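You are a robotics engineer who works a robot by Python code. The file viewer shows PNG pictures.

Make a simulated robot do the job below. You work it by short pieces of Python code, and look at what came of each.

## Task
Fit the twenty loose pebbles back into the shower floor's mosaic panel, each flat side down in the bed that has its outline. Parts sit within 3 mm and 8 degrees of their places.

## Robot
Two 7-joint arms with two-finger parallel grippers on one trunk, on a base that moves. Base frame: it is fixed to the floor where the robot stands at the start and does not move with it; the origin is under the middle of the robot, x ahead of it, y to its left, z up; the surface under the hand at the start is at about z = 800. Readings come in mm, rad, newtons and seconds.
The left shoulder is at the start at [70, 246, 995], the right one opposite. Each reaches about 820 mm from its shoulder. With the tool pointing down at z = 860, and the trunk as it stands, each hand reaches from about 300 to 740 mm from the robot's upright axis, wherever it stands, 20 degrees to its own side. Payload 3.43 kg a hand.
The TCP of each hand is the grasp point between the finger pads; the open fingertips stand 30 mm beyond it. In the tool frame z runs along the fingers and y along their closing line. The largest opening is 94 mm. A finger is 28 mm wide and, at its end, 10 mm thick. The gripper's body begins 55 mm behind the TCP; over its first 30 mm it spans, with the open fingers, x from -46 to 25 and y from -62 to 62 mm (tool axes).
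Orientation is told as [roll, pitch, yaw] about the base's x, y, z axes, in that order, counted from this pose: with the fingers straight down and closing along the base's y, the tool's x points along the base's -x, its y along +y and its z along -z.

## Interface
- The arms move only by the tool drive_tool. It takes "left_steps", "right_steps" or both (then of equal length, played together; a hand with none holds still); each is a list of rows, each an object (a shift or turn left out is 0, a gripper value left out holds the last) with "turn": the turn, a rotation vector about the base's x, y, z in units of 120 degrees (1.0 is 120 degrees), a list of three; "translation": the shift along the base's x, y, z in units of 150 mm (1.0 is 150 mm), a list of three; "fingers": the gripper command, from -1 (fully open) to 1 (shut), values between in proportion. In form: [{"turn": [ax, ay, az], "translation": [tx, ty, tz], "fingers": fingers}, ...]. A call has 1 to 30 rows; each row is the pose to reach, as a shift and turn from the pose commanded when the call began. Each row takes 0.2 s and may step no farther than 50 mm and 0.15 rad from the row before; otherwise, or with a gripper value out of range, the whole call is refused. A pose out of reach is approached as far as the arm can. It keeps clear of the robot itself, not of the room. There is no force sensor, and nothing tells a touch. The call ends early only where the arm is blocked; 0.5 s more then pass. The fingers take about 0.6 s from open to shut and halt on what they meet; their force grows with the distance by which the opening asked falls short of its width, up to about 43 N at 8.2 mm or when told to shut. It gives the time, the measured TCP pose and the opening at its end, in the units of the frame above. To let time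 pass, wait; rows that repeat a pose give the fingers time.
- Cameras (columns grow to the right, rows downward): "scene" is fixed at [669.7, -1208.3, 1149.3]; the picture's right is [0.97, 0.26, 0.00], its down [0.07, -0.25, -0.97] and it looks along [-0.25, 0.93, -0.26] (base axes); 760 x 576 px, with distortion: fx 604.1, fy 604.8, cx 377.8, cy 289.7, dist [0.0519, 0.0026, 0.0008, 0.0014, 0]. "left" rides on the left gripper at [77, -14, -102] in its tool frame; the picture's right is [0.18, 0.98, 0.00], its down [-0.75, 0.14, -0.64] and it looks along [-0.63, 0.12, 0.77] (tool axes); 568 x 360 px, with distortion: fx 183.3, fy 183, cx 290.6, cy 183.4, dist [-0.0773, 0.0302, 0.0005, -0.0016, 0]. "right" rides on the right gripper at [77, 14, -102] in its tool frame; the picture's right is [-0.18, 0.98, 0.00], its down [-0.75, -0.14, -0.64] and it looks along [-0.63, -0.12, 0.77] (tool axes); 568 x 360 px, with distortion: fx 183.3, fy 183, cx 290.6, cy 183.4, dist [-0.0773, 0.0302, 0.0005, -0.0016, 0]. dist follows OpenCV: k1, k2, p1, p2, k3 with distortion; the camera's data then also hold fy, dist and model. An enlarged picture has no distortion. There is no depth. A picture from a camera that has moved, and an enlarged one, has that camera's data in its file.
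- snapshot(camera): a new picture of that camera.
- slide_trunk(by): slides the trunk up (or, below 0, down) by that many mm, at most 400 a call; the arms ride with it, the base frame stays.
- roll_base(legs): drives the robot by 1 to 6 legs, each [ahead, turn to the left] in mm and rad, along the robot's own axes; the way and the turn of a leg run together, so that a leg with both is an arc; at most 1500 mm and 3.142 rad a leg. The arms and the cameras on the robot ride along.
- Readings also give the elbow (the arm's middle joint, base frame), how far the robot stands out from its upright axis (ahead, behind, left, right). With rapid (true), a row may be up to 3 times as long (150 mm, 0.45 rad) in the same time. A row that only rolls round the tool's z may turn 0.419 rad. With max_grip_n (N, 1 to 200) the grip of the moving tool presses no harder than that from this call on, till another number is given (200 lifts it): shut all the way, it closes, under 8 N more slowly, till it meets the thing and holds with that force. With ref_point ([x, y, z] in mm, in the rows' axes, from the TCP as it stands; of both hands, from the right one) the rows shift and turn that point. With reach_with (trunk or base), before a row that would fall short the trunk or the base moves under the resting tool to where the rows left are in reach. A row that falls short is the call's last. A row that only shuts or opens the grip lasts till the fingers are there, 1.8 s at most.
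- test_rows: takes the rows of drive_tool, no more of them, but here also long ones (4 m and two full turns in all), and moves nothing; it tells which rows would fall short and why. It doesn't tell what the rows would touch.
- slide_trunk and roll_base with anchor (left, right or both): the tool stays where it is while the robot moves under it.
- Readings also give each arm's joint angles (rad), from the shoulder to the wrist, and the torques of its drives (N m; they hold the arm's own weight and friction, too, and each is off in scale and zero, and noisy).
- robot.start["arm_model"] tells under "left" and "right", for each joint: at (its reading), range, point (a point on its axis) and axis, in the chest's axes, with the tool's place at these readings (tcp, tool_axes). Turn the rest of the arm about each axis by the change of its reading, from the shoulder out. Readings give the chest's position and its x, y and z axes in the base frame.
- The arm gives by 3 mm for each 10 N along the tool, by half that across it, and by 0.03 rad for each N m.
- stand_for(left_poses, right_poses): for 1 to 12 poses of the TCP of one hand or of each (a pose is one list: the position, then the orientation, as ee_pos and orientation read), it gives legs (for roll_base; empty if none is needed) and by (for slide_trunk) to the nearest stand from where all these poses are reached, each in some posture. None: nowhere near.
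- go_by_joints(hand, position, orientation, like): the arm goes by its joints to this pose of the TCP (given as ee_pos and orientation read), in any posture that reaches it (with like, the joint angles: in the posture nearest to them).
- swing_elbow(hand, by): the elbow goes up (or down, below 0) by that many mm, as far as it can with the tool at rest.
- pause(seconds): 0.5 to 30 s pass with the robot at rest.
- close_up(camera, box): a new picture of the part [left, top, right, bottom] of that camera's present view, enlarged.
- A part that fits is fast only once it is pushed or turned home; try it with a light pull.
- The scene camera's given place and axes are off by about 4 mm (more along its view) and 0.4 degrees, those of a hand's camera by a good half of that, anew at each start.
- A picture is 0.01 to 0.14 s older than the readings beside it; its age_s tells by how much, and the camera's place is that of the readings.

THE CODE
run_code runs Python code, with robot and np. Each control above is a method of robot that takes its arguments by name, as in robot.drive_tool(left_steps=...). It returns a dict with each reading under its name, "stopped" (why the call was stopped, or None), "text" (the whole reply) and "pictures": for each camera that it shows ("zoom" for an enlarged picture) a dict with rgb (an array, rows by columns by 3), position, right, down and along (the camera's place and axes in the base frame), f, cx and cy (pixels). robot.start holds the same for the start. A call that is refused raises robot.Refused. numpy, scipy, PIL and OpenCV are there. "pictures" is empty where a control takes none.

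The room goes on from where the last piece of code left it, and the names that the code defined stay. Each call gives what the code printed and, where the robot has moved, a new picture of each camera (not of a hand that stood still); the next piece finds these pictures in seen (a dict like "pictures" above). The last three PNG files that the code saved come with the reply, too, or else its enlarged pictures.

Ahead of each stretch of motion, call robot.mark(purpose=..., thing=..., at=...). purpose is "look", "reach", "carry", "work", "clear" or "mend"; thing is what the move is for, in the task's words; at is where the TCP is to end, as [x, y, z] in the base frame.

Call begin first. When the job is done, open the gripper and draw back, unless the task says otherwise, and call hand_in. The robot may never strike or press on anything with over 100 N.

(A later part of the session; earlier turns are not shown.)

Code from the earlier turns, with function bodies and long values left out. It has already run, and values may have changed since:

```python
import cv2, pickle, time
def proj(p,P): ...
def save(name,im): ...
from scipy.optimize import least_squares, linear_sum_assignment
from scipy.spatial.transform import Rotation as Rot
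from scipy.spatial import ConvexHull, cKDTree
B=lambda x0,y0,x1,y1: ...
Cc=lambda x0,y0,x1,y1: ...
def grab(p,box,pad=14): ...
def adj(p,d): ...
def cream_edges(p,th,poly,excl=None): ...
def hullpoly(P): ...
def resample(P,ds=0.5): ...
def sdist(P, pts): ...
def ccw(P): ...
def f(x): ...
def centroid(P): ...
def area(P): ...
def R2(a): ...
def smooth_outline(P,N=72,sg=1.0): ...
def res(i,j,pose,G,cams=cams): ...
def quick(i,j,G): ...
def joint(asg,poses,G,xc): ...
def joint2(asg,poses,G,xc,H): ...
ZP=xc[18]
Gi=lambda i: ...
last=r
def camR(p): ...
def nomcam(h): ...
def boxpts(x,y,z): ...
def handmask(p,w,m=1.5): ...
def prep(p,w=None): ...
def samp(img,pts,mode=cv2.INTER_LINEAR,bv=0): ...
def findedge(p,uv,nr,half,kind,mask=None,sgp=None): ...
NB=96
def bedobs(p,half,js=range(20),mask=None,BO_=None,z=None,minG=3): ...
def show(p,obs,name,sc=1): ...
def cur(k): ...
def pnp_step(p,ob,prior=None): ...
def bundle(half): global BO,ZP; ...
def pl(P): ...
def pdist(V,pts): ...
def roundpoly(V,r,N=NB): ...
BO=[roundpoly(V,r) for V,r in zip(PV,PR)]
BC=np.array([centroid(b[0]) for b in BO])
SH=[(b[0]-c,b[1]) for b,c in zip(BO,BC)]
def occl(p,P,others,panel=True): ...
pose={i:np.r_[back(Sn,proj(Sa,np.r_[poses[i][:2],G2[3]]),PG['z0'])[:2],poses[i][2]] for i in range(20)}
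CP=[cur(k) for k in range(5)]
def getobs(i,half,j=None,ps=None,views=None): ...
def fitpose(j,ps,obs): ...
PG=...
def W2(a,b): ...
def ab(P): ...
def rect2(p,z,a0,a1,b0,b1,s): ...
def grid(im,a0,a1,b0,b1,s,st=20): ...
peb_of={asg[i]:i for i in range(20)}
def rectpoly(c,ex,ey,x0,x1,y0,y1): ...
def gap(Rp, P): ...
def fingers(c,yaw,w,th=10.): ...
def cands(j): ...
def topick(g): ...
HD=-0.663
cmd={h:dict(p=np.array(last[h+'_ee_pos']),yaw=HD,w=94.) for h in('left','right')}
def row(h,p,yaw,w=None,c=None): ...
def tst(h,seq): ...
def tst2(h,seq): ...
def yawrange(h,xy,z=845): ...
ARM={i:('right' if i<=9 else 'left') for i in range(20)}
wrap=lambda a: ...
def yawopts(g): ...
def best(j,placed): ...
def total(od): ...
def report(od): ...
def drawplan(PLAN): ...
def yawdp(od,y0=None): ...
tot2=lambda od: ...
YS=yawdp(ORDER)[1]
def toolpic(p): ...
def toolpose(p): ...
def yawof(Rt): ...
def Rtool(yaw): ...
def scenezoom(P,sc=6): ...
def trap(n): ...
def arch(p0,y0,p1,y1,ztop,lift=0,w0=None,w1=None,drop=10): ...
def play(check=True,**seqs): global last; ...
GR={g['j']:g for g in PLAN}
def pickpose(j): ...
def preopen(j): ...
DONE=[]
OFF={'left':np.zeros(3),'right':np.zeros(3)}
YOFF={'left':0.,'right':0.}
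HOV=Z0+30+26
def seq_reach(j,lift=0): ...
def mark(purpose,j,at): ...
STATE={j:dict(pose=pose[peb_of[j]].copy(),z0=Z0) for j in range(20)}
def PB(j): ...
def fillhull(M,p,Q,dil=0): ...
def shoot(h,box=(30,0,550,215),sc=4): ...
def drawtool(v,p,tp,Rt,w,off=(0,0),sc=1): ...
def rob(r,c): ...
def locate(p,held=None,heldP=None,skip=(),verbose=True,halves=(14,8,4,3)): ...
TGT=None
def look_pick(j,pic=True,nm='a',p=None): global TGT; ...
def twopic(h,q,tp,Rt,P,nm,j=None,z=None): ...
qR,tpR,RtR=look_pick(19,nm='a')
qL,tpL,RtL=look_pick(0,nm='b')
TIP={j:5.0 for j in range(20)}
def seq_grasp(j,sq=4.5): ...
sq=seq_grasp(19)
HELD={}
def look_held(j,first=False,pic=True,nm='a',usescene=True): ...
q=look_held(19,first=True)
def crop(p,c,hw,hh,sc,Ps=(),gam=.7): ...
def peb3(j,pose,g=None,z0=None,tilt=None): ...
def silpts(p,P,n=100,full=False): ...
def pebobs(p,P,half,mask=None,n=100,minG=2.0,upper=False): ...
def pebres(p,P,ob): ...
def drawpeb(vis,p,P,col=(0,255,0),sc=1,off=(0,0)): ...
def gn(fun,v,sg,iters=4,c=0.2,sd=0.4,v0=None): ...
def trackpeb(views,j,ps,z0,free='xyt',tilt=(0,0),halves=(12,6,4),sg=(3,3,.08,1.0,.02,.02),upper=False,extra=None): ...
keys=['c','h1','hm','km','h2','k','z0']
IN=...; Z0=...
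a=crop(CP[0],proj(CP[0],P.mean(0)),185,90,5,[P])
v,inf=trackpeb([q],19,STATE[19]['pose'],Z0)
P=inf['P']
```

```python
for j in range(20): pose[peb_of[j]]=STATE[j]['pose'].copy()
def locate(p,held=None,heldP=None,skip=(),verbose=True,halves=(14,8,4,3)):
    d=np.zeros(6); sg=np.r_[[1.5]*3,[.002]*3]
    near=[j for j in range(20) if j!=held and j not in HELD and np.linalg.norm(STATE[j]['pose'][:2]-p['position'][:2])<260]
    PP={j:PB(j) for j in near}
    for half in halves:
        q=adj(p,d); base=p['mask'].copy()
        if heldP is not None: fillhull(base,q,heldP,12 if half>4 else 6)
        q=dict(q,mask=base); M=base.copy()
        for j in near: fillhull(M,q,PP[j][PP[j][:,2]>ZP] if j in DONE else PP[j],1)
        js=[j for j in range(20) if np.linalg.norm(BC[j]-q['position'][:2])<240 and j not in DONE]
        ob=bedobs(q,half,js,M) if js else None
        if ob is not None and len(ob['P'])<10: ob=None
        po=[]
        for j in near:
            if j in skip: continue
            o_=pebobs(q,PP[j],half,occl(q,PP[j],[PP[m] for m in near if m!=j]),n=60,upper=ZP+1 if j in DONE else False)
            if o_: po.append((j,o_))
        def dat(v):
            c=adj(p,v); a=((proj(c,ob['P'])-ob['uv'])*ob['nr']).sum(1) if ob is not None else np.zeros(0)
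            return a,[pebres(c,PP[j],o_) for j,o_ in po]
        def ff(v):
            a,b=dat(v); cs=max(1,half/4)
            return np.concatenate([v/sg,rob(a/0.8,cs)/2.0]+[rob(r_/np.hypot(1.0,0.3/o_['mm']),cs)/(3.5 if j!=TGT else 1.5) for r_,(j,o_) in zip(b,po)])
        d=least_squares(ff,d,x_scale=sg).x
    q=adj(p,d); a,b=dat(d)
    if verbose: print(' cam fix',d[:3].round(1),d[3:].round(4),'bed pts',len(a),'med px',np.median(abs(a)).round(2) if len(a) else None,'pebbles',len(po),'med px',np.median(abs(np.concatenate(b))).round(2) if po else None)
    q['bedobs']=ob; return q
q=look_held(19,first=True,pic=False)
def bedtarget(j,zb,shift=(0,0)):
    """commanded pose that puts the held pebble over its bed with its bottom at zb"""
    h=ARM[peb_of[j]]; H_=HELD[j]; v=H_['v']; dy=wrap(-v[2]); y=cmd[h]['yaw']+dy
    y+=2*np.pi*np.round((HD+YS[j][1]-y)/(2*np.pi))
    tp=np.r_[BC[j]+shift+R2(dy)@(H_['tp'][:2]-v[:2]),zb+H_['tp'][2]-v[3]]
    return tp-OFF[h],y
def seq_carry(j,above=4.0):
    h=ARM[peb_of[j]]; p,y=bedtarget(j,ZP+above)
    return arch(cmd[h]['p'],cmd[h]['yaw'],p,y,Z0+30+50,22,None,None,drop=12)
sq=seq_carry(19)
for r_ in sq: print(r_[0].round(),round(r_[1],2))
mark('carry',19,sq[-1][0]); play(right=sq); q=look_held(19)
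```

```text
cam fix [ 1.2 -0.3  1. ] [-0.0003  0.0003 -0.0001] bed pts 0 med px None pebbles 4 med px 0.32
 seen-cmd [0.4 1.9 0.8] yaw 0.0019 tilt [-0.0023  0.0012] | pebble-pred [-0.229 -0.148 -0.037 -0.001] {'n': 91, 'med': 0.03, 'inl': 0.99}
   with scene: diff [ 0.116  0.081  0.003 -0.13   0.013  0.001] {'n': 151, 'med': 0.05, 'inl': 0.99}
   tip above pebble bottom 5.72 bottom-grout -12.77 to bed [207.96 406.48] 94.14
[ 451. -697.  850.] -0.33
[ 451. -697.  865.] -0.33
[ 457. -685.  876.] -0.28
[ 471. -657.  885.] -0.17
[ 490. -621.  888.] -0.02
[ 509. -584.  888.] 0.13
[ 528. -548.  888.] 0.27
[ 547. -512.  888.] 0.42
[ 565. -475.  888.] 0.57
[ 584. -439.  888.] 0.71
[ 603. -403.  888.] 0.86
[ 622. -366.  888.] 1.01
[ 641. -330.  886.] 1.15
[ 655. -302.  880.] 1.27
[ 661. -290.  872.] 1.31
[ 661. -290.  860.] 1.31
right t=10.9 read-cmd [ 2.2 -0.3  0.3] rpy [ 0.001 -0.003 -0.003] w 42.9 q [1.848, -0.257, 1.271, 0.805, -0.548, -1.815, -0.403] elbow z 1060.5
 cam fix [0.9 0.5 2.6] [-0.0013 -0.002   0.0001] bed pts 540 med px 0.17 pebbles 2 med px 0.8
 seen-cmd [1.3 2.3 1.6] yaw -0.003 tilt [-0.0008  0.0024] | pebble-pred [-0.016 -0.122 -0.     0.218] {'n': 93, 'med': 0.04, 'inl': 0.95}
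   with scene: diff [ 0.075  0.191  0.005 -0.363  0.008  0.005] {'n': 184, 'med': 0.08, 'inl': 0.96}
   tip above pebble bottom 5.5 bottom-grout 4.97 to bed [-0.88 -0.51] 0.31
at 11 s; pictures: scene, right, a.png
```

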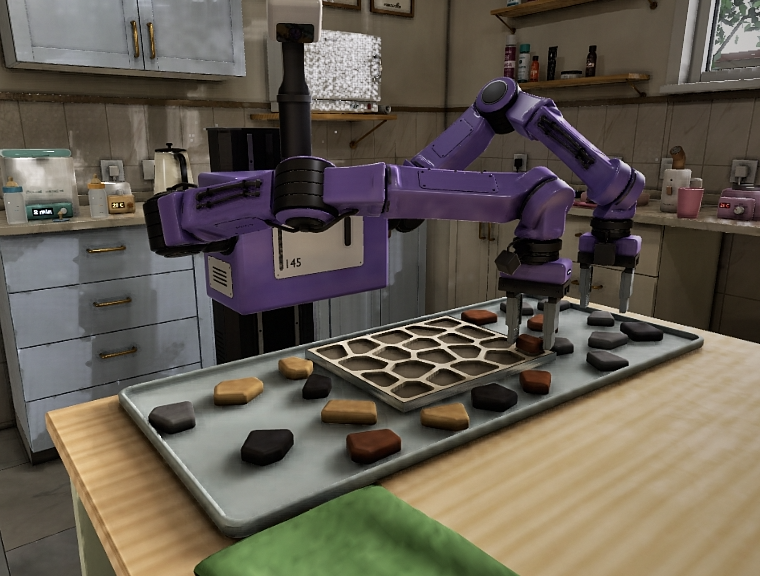

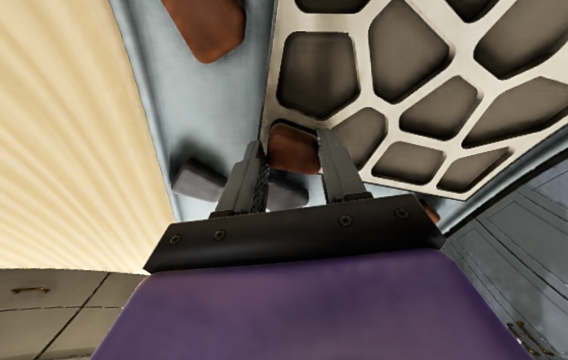

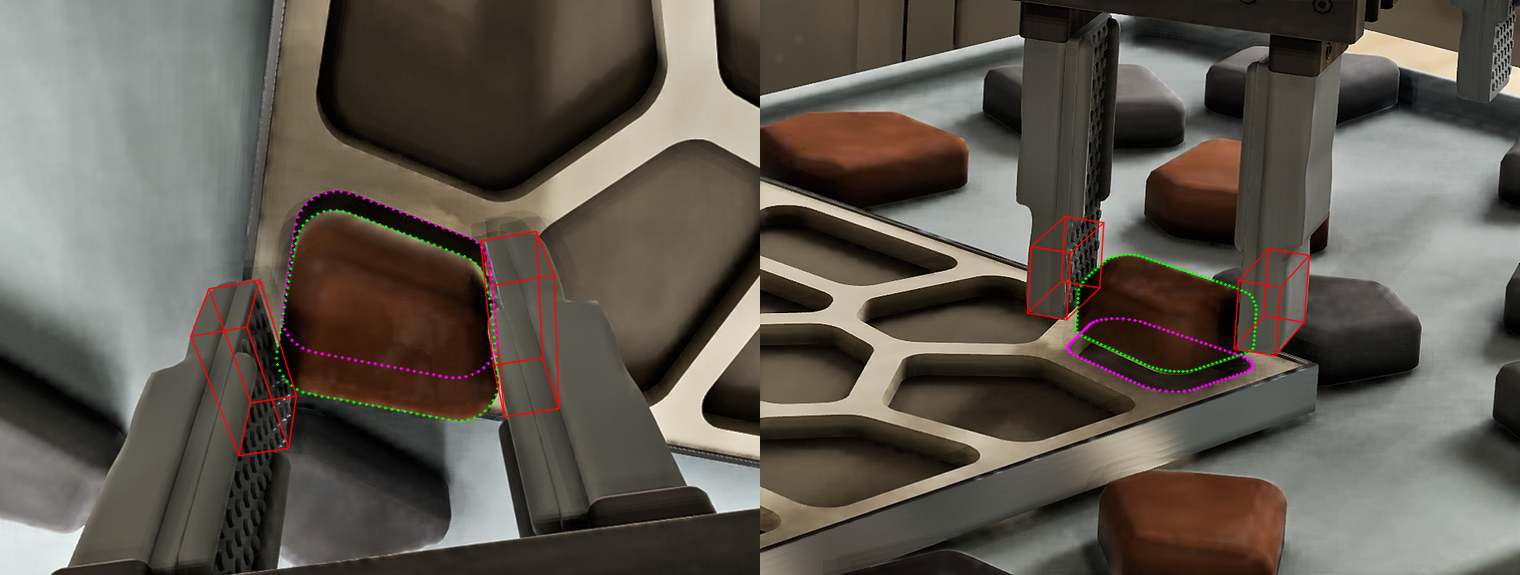

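```python
def seq_insert(j,tipz=1.3,shift=(0,0)):
    h=ARM[peb_of[j]]; H_=HELD[j]; t=H_['tp'][2]-30-H_['v'][3]; zb=max(ZP+tipz-t,ZP-5.5)
    p,y=bedtarget(j,zb,shift); top=min(cmd[h]['p'][2],p[2]+(ZP-zb)+2.2)
    return [(np.r_[p[:2],top],y,None),(np.r_[p[:2],top-1.2],y,None),(np.r_[p[:2],(top-1.2+p[2])/2],y,None),(p,y,None)]
sq=seq_insert(19); mark('carry',19,sq[-1][0]); play(right=sq)
def look_in(j,nm='a',pic=True):
    h=ARM[peb_of[j]]; p=shoot(h); rel=HELD[j]
    def pred(tp,Rt):
        c=tp+Rt@rel['c']; Rp=Rt@rel['R']; th=np.arctan2(Rp[1,0],Rp[0,0]); return np.r_[c[:2],th],c[2]
    ps,z0=pred(*toolpose(p)); q=locate(p,held=j,heldP=peb3(j,ps,z0=z0),verbose=False); tp,Rt=toolpose(q); ps,z0=pred(tp,Rt)
    v,inf=trackpeb([q],j,ps,z0,'xytzr',halves=(6,4),sg=(.5,.5,.02,.5,.02,.02),upper=ZP+.5)
    print(' in bed: seen-cmd',(tp-cmd[h]['p']).round(1),'change',(tp-cmd[h]['p']-OFF[h]).round(2),'off centre',(ps[:2]-BC[j]).round(2),np.degrees(wrap(ps[2])).round(2),'depth',(ZP-z0).round(2),'tips over grout',(tp[2]-30-ZP).round(2),'| slip',(v-np.r_[ps,z0,0,0]).round(2),inf['med'],inf['inl'])
    if pic: twopic(h,q,tp,Rt,peb3(j,ps,z0=z0),nm,j)
    return ZP-z0,v-np.r_[ps,z0,0,0],tp-cmd[h]['p']-OFF[h]
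look_in(19)
```

```text
right t=12.1 read-cmd [ 1.1 -1.1  1.3] rpy [ 0.002 -0.002  0.001] w 42.9 q [1.822, -0.239, 1.295, 0.833, -0.597, -1.808, -0.398] elbow z 1052.3
 in bed: seen-cmd [0.4 2.2 2. ] change [-0.92 -0.16  0.45] off centre [-0.92 -0.17] 0.2 depth 3.75 tips over grout 1.75 | slip [-0.12 -0.03  0.    0.04  0.    0.  ] 0.02 1.0
at 12 s; pictures: scene, right, a.png
```

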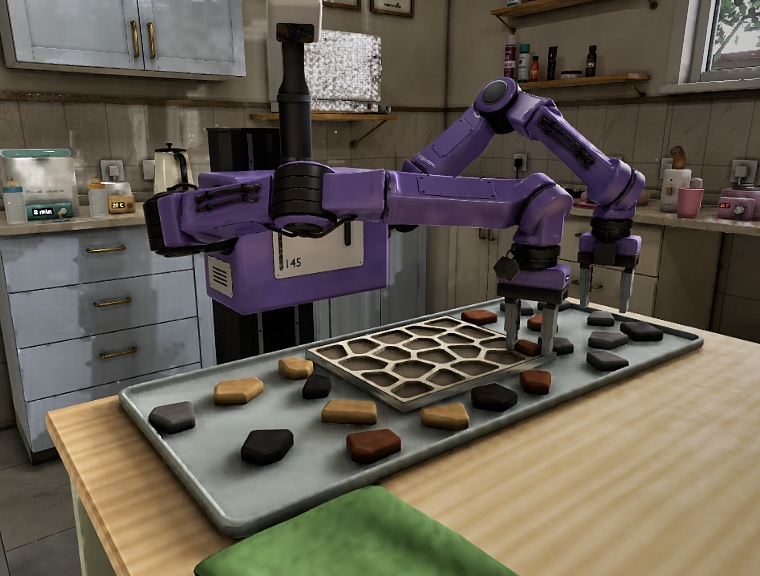

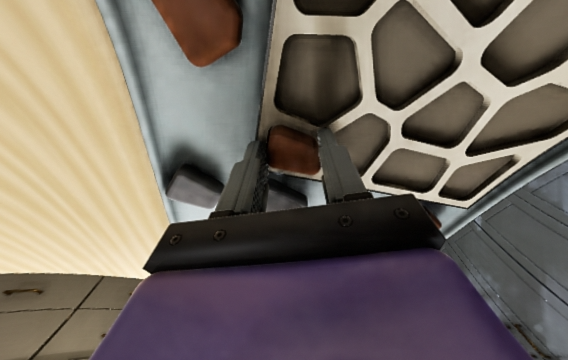

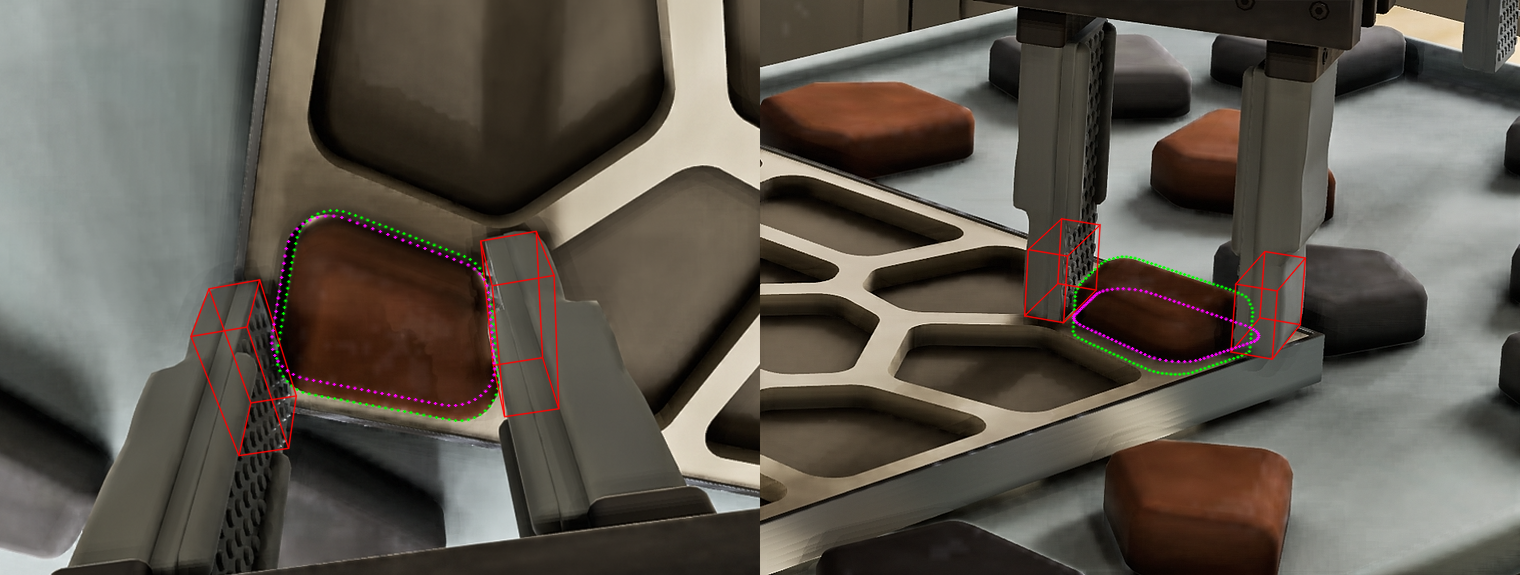

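```python
def seq_release(j,extra=5.0,shift=(0,0),rise=20):
    h=ARM[peb_of[j]]; p=cmd[h]['p']+np.r_[shift,0]; y=cmd[h]['yaw']; w=GR[j]['w']+extra
    return [(p,y,w),(p,y,w),(p+[0,0,rise*.35],y,w),(p+[0,0,rise],y,w)]
def look_seated(j,nm='a',pic=True):
    h=ARM[peb_of[j]]; HELD.pop(j,None); P=peb3(j,np.r_[BC[j],0],z0=ZP-6)
    q=locate(shoot(h),held=j,heldP=P[P[:,2]>ZP],verbose=False); tp,Rt=toolpose(q)
    z=scenezoom(np.r_[BC[j],ZP+10]); w=last[h+'_gripper_width']
    for s in(-1,1): fillhull(z['mask'],z,boxpts((-15,15),(s*(w/2-.5),s*(w/2+11.5)),(-50,30.5))@Rt.T+tp,1)
    v,inf=trackpeb([q,z],j,np.r_[BC[j],0],ZP-6,'xytzr',halves=(8,4,4),sg=(1,1,.04,2,.04,.04),upper=ZP+.7)
    print(f' seated bed {j}: off',(v[:2]-BC[j]).round(2),'deg',np.degrees(v[2]).round(1),'depth',(ZP-v[3]).round(2),'tilt deg',np.degrees(v[4:]).round(1),inf['n'],inf['med'],inf['inl'])
    ok=abs(ZP-v[3]-6)<0.9 and np.degrees(np.hypot(*v[4:]))<2 and inf['inl']>.6
    STATE[j]=dict(pose=v[:3],z0=ZP-6) if ok else dict(pose=v[:3],z0=v[3],tilt=v[4:])
    if ok and j not in DONE: DONE.append(j)
    OFF[h]=tp-cmd[h]['p']
    if pic: twopic(h,q,tp,Rt,inf['P'],nm,None,z)
    return ok
sq=seq_release(19); mark('clear',19,sq[-1][0]); play(right=sq); print(look_seated(19))
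```

```text
right t=13.6 read-cmd [ 0.5 -1.4 -0.2] rpy [ 0.    -0.002  0.001] w 49.1 q [1.855, -0.243, 1.304, 0.819, -0.557, -1.845, -0.389] elbow z 1065.2
 seated bed 19: off [-1.05  0.08] deg 0.6 depth 4.68 tilt deg [-0.   0.1] 162 0.06 0.97
False
at 14 s; pictures: scene, right, a.png
```

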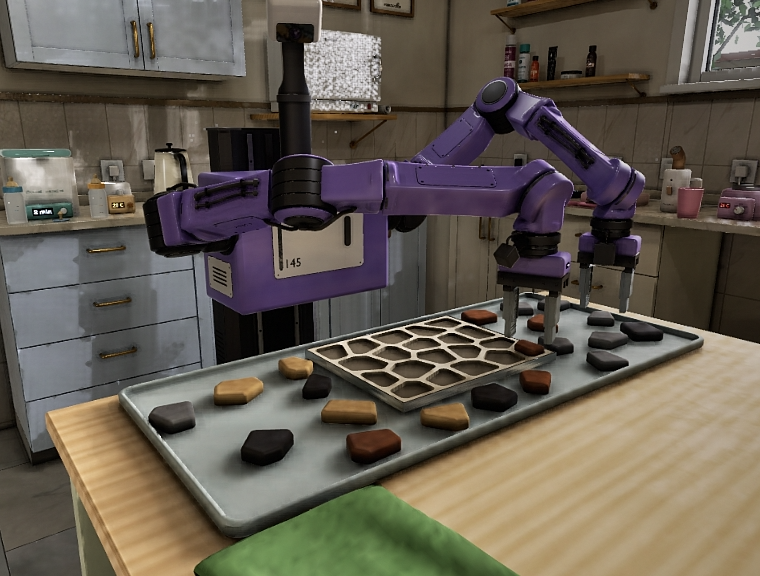

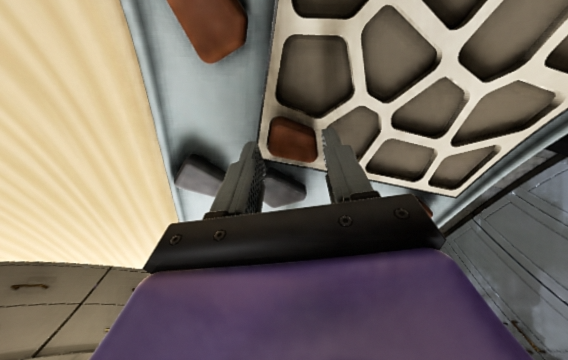

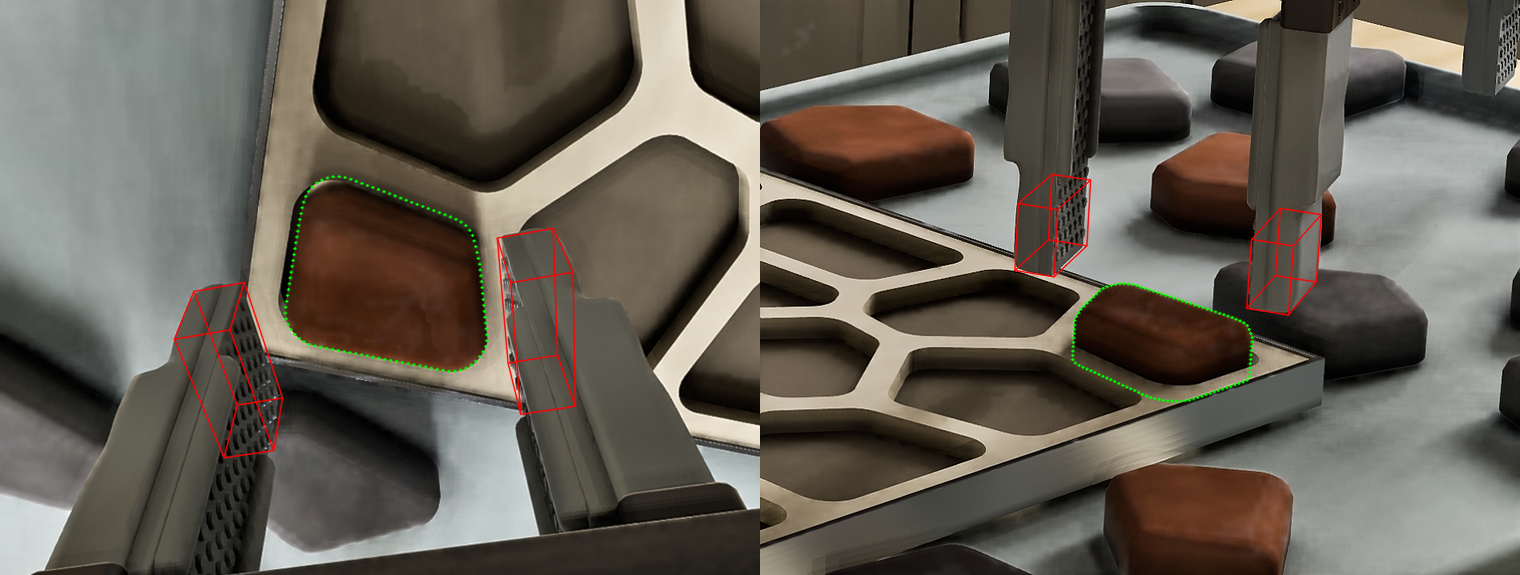

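```python
q=locate(shoot('right',sc=5),verbose=True)
def floorcrop(p,j,hw,hh,sc):
    c=proj(p,np.r_[BC[j],ZP]); x0,y0=max(0,int(c[0]-hw)),max(0,int(c[1]-hh)); v=cv2.resize(p['rgb'][y0:y0+2*hh,x0:x0+2*hw],None,fx=sc,fy=sc,interpolation=cv2.INTER_CUBIC); v=(255*(v/255.)**.55).astype(np.uint8)
    for dz,col in((0,(255,0,0)),(4,(0,255,255)),(5,(0,255,0)),(6,(255,255,0))):
        vis_=((p['position'][:2]-BO[j][0])*BO[j][1]).sum(1)<0
        for u in ((proj(p,np.c_[BO[j][0],np.full(NB,ZP-dz)])-(x0,y0)+.5)*sc-.5)[vis_][::2]: cv2.circle(v,tuple((u*16).astype(int)),20,col,-1,cv2.LINE_AA,4)
    return v
save('a.png',floorcrop(q,8,190,130,4)); save('b.png',floorcrop(q,13,200,230,2.5))
z=scenezoom(np.r_[BC[19],ZP]); save('c.png',crop(z,proj(z,np.r_[BC[19],ZP+2]),130,80,6,gam=.55))
```

```text
cam fix [1.  0.1 1.5] [-0.0006 -0.001  -0.0017] bed pts 579 med px 0.26 pebbles 3 med px 0.73
at 14 s; pictures: a.png, b.png, c.png
```

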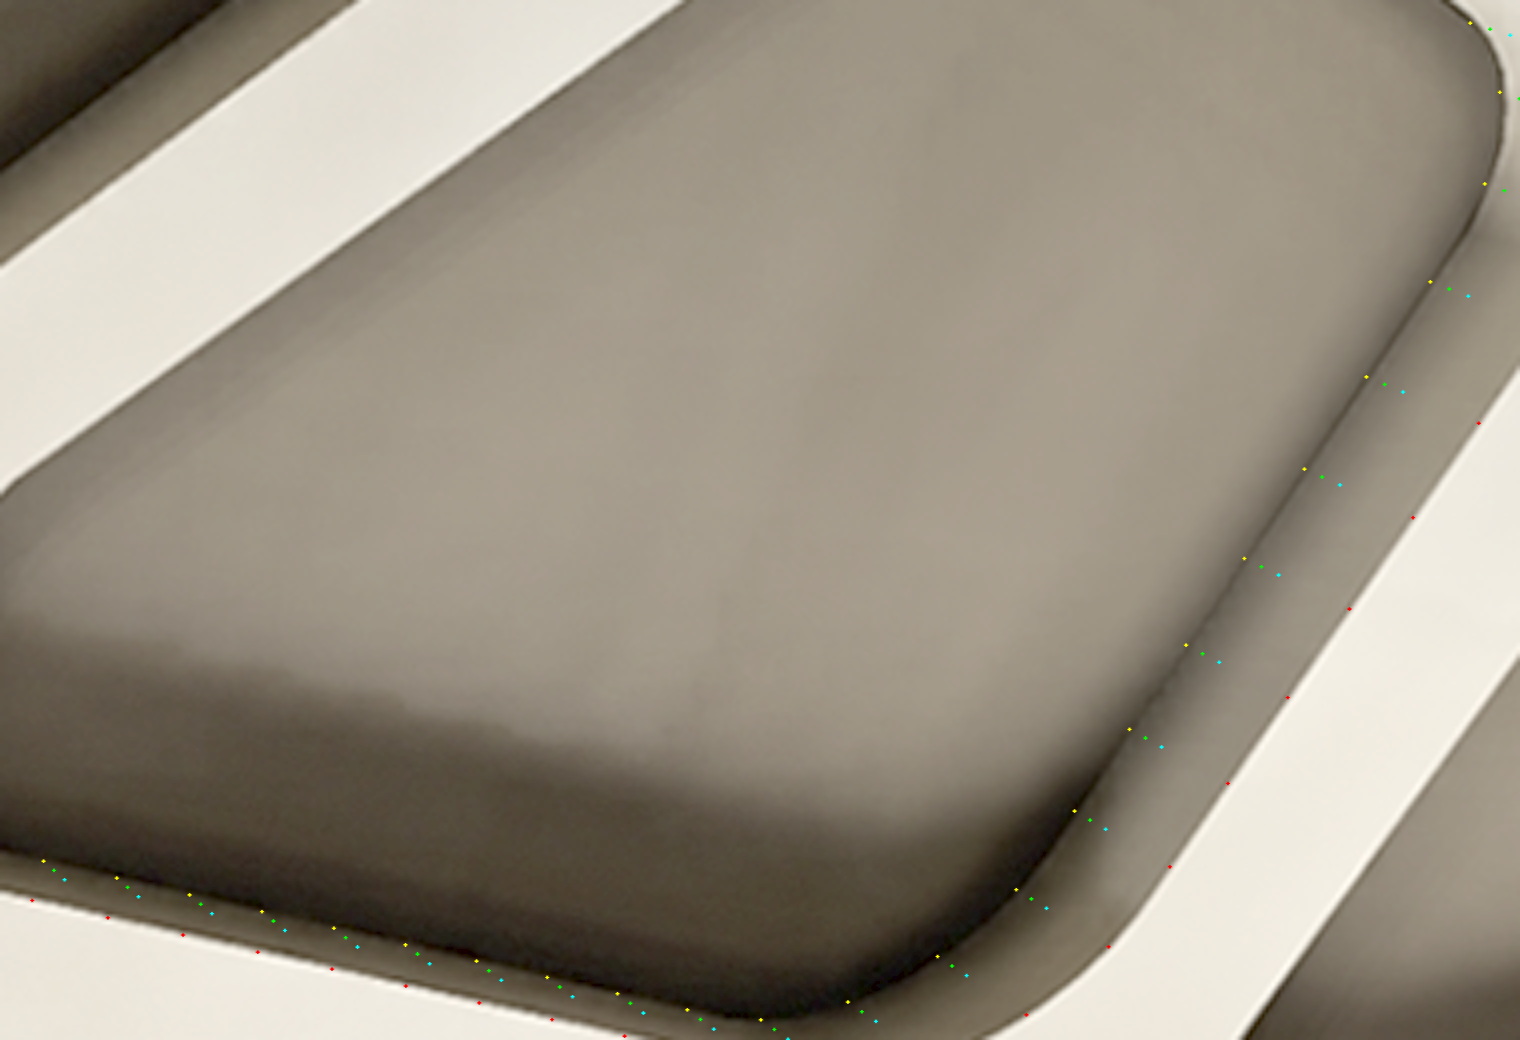

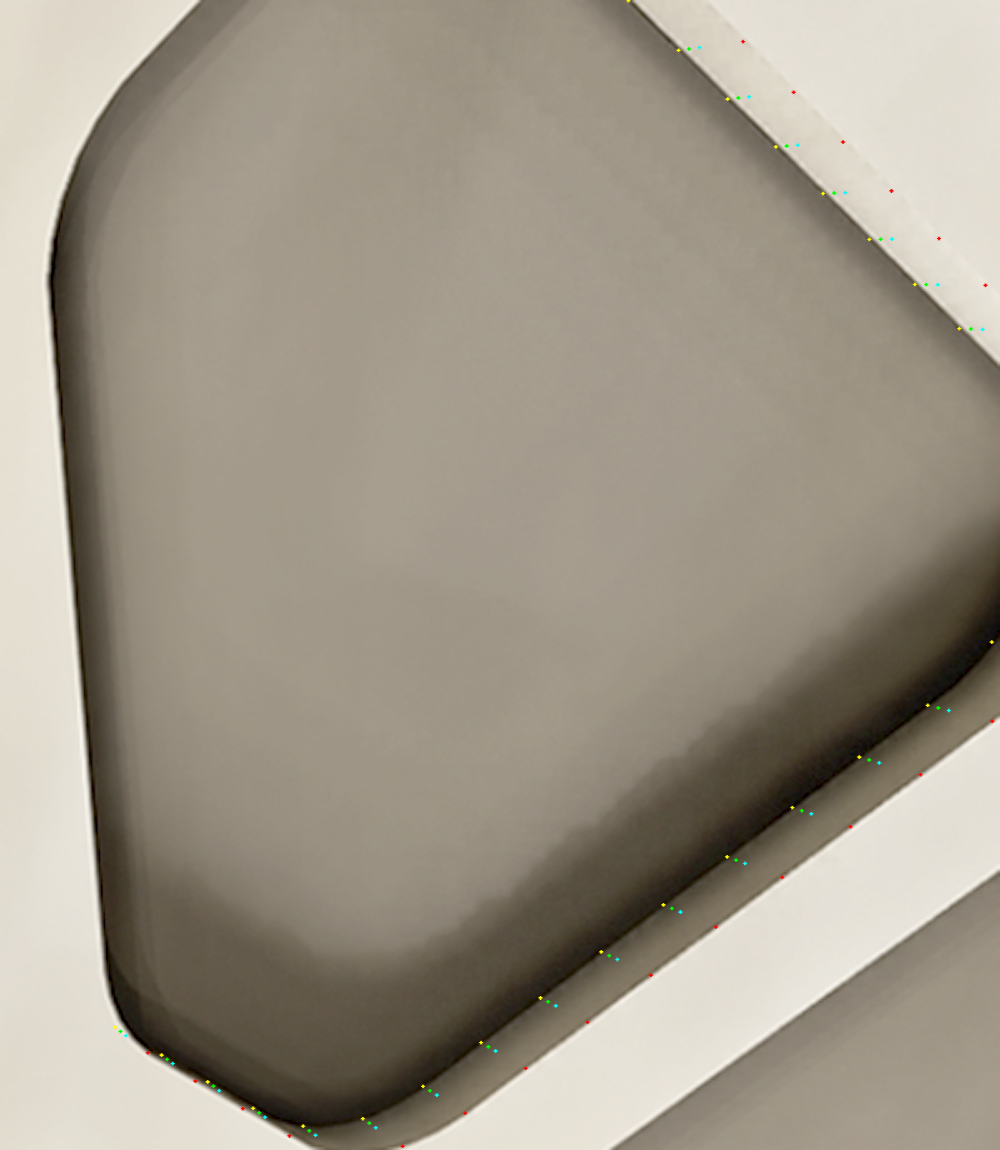

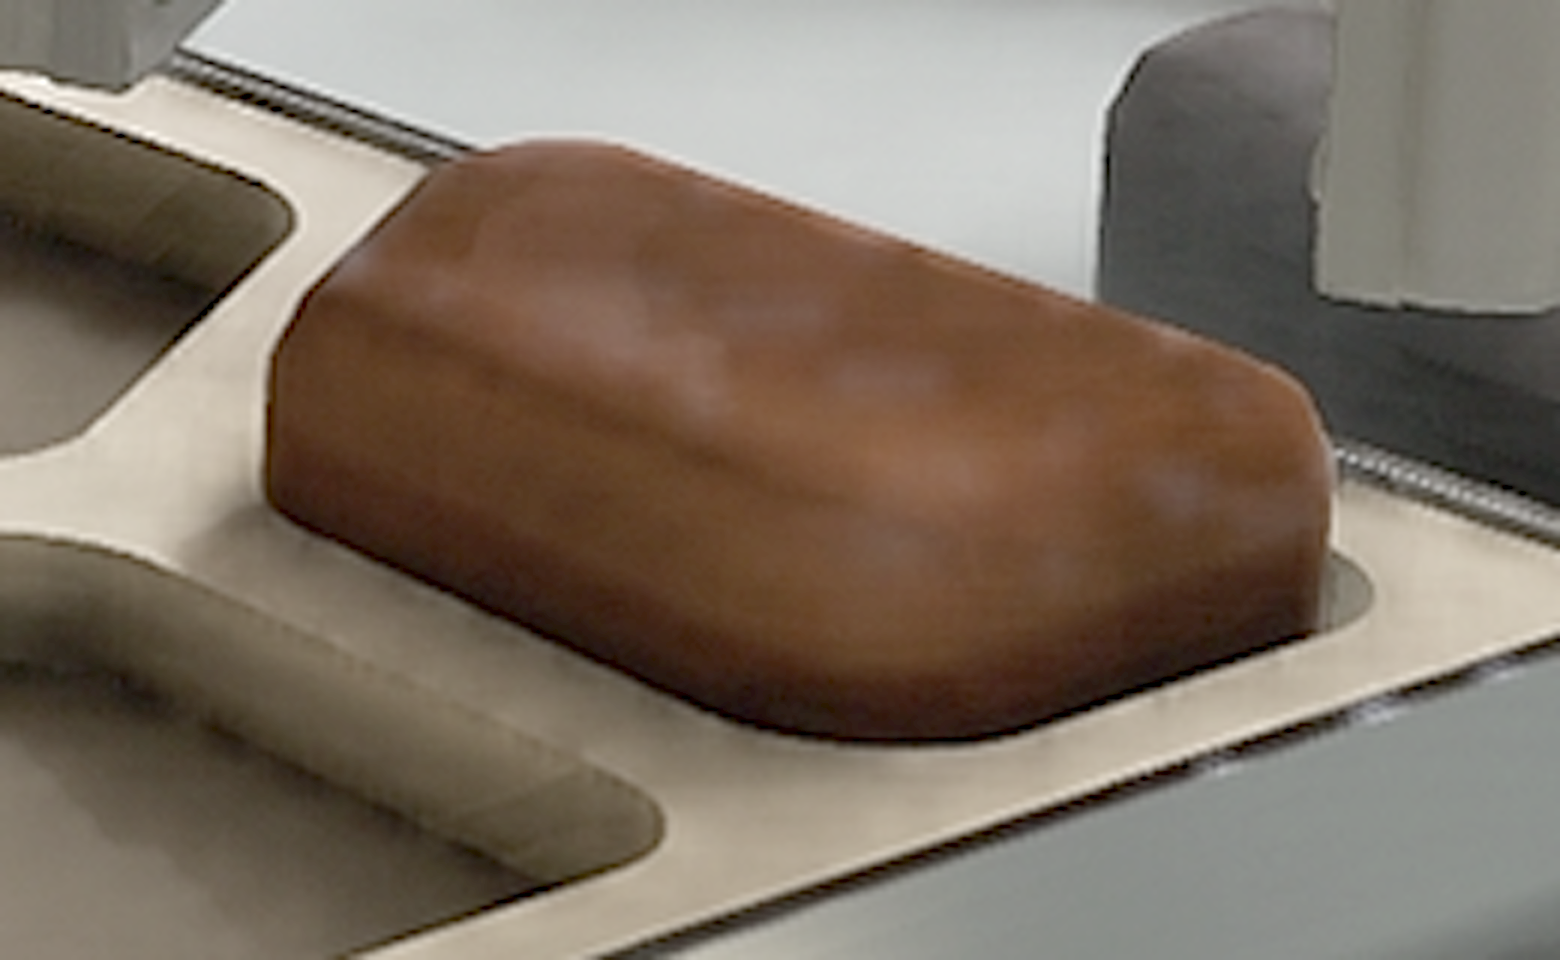

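```python
DEP=4.7; STATE[19]=dict(pose=STATE[19]['pose'],z0=ZP-DEP); DONE.append(19)
def look_seated(j,nm='a',pic=True):
    h=ARM[peb_of[j]]; HELD.pop(j,None); P=peb3(j,np.r_[BC[j],0],z0=ZP-DEP)
    q=locate(shoot(h),held=j,heldP=P[P[:,2]>ZP],verbose=False); tp,Rt=toolpose(q)
    z=scenezoom(np.r_[BC[j],ZP+10]); w=last[h+'_gripper_width']
    for s in(-1,1): fillhull(z['mask'],z,boxpts((-15,15),(s*(w/2-.5),s*(w/2+11.5)),(-50,30.5))@Rt.T+tp,1)
    v,inf=trackpeb([q,z],j,np.r_[BC[j],0],ZP-DEP,'xytzr',halves=(8,4,4),sg=(1,1,.04,2,.04,.04),upper=ZP+.7)
    print(f' seated bed {j}: off',(v[:2]-BC[j]).round(2),'deg',np.degrees(v[2]).round(1),'depth',(ZP-v[3]).round(2),'tilt deg',np.degrees(v[4:]).round(1),inf['n'],inf['med'],inf['inl'])
    ok=abs(ZP-v[3]-DEP)<0.8 and np.degrees(np.hypot(*v[4:]))<1.8 and inf['inl']>.6
    STATE[j]=dict(pose=v[:3],z0=ZP-DEP) if ok else dict(pose=v[:3],z0=v[3],tilt=v[4:])
    if ok and j not in DONE: DONE.append(j)
    if pic: twopic(h,q,tp,Rt,inf['P'],nm,None,z)
    return ok
def soft(sq,steps=(4.5,1.2)):
    p,y,w=sq[-1]; return sq[:-1]+[(p+[0,0,s],y,w) for s in steps]+[sq[-1]]
def seq_reach(j,lift=0):
    h=ARM[peb_of[j]]; c,y=pickpose(j); tgt=np.r_[c,HOV]-OFF[h]
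    return soft(arch(cmd[h]['p'],cmd[h]['yaw'],tgt,y-YOFF[h],Z0+30+48,lift,None,preopen(j),drop=10),(2.5,))
def seq_carry(j,above=4.5):
    h=ARM[peb_of[j]]; p,y=bedtarget(j,ZP+above)
    return soft(arch(cmd[h]['p'],cmd[h]['yaw'],p,y,Z0+30+50,22,None,None,drop=13))
def seq_insert(j,tipz=1.2,shift=(0,0)):
    h=ARM[peb_of[j]]; H_=HELD[j]; t=H_['tp'][2]-30-H_['v'][3]; zb=max(ZP+tipz-t,ZP-DEP+0.3)
    p,y=bedtarget(j,zb,shift); top=min(cmd[h]['p'][2],p[2]+(ZP-zb)+3.2)
    return [(np.r_[p[:2],top],y,None),(np.r_[p[:2],top-1.4],y,None),(np.r_[p[:2],(top-1.4+p[2])/2],y,None),(p,y,None)]
def reach(j,**kw):
    h=ARM[peb_of[j]]; sq=seq_reach(j); mark('reach',j,sq[-1][0]); play(**{h:sq},**kw); return look_pick(j)
def grasp(j,nm='b'):
    h=ARM[peb_of[j]]; sq=seq_grasp(j); mark('reach',j,sq[-1][0]); play(**{h:sq}); w=last[h+'_gripper_width']; print(' width',w,'model',round(GR[j]['w'],1))
    assert abs(w-GR[j]['w']+0.8)<1.5,'unexpected width'
    look_held(j,first=True,nm=nm,usescene=False)
def carry(j,nm='c',above=4.5,**kw):
    h=ARM[peb_of[j]]; sq=seq_carry(j,above); mark('carry',j,sq[-1][0]); play(**{h:sq},**kw); look_held(j,nm=nm)
def insert(j,nm='a',**kw):
    h=ARM[peb_of[j]]; sq=seq_insert(j,**kw); mark('carry',j,sq[-1][0]); play(**{h:sq}); return look_in(j,nm)
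def release(j,nm='b',**kw):
    h=ARM[peb_of[j]]; sq=seq_release(j,**kw); mark('clear',j,sq[-1][0]); play(**{h:sq}); return look_seated(j,nm)
OFF['right']=np.array([0.5,2.0,1.0]); YOFF['right']=0.
_=reach(14)
```

```text
right t=16.3 read-cmd [-1.5 -0.   0.1] rpy [-0.004  0.002 -0.002] w 66.1 q [2.306, 1.045, 1.026, 2.321, -0.723, -1.709, 0.148] elbow z 1090.9
 cam fix [1.3 1.3 2.9] [-0.001   0.0013 -0.001 ] bed pts 63 med px 0.08 pebbles 4 med px 0.3
 seen-cmd [-0.6  2.8  1.7] yaw -0.0004 tilt [ 0.0011 -0.0028] seen-read [0.9 2.8 1.6] | pebble shift [ 0.029  0.059 -0.002] {'n': 140, 'med': 0.07, 'inl': 0.98}
at 16 s; pictures: scene, right, a.png
```

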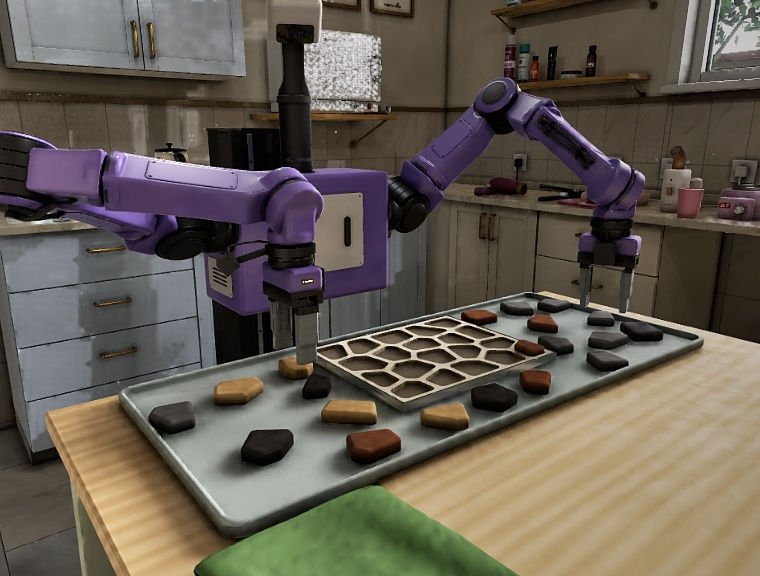

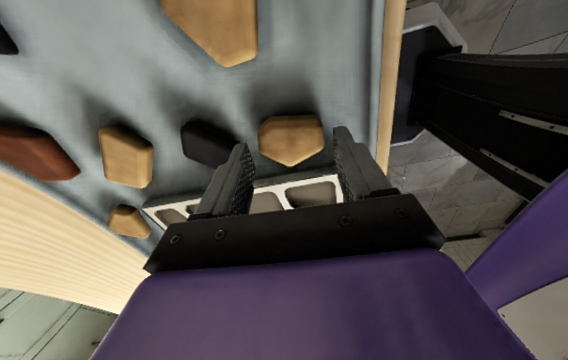

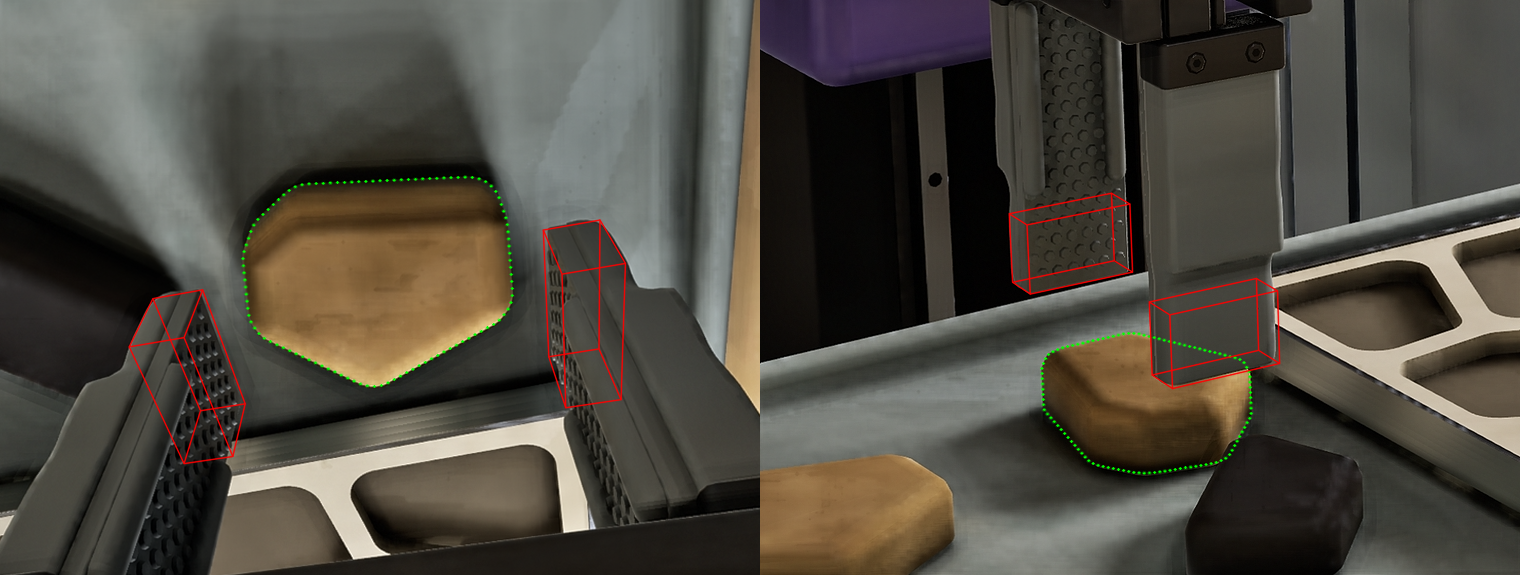

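```python
grasp(14); carry(14)
```

```text
right t=18.0 read-cmd [-1.3 -0.1 -0.2] rpy [-0.002  0.002 -0.001] w 58.4 q [2.26, 1.04, 1.0, 2.327, -0.803, -1.653, 0.138] elbow z 1087.5
 width 58.4 model 58.9
 cam fix [-0.5  0.3  1.8] [ 0.      0.0007 -0.0003] bed pts 0 med px None pebbles 3 med px 0.41
 seen-cmd [-0.5  2.9  1.8] yaw -0.0002 tilt [0.0011 0.0001] | pebble-pred [-0.168 -0.256 -0.003  0.016] {'n': 95, 'med': 0.11, 'inl': 0.93}
   tip above pebble bottom 5.08 bottom-grout -12.75 to bed [276.39 165.98] -87.16
right t=22.0 read-cmd [ 0.5  0.2 -0.9] rpy [-0.002  0.004  0.001] w 58.4 q [2.18, -0.208, 0.953, 1.211, -0.272, -1.456, 1.47] elbow z 1139.4
 cam fix [-0.8  0.6 -0.6] [0.0009 0.0007 0.0008] bed pts 549 med px 0.21 pebbles 4 med px 0.26
 seen-cmd [-0.2  1.8  1.1] yaw 0.0022 tilt [-0.0015  0.0018] | pebble-pred [-0.246  0.323  0.002  0.532] {'n': 96, 'med': 0.04, 'inl': 0.99}
   with scene: diff [ 0.108 -0.231 -0.001 -0.387 -0.007 -0.005] {'n': 178, 'med': 0.07, 'inl': 0.97}
   tip above pebble bottom 4.54 bottom-grout 4.4 to bed [0.01 0.66] -0.27
at 22 s; pictures: scene, right, b.png, c.png
```

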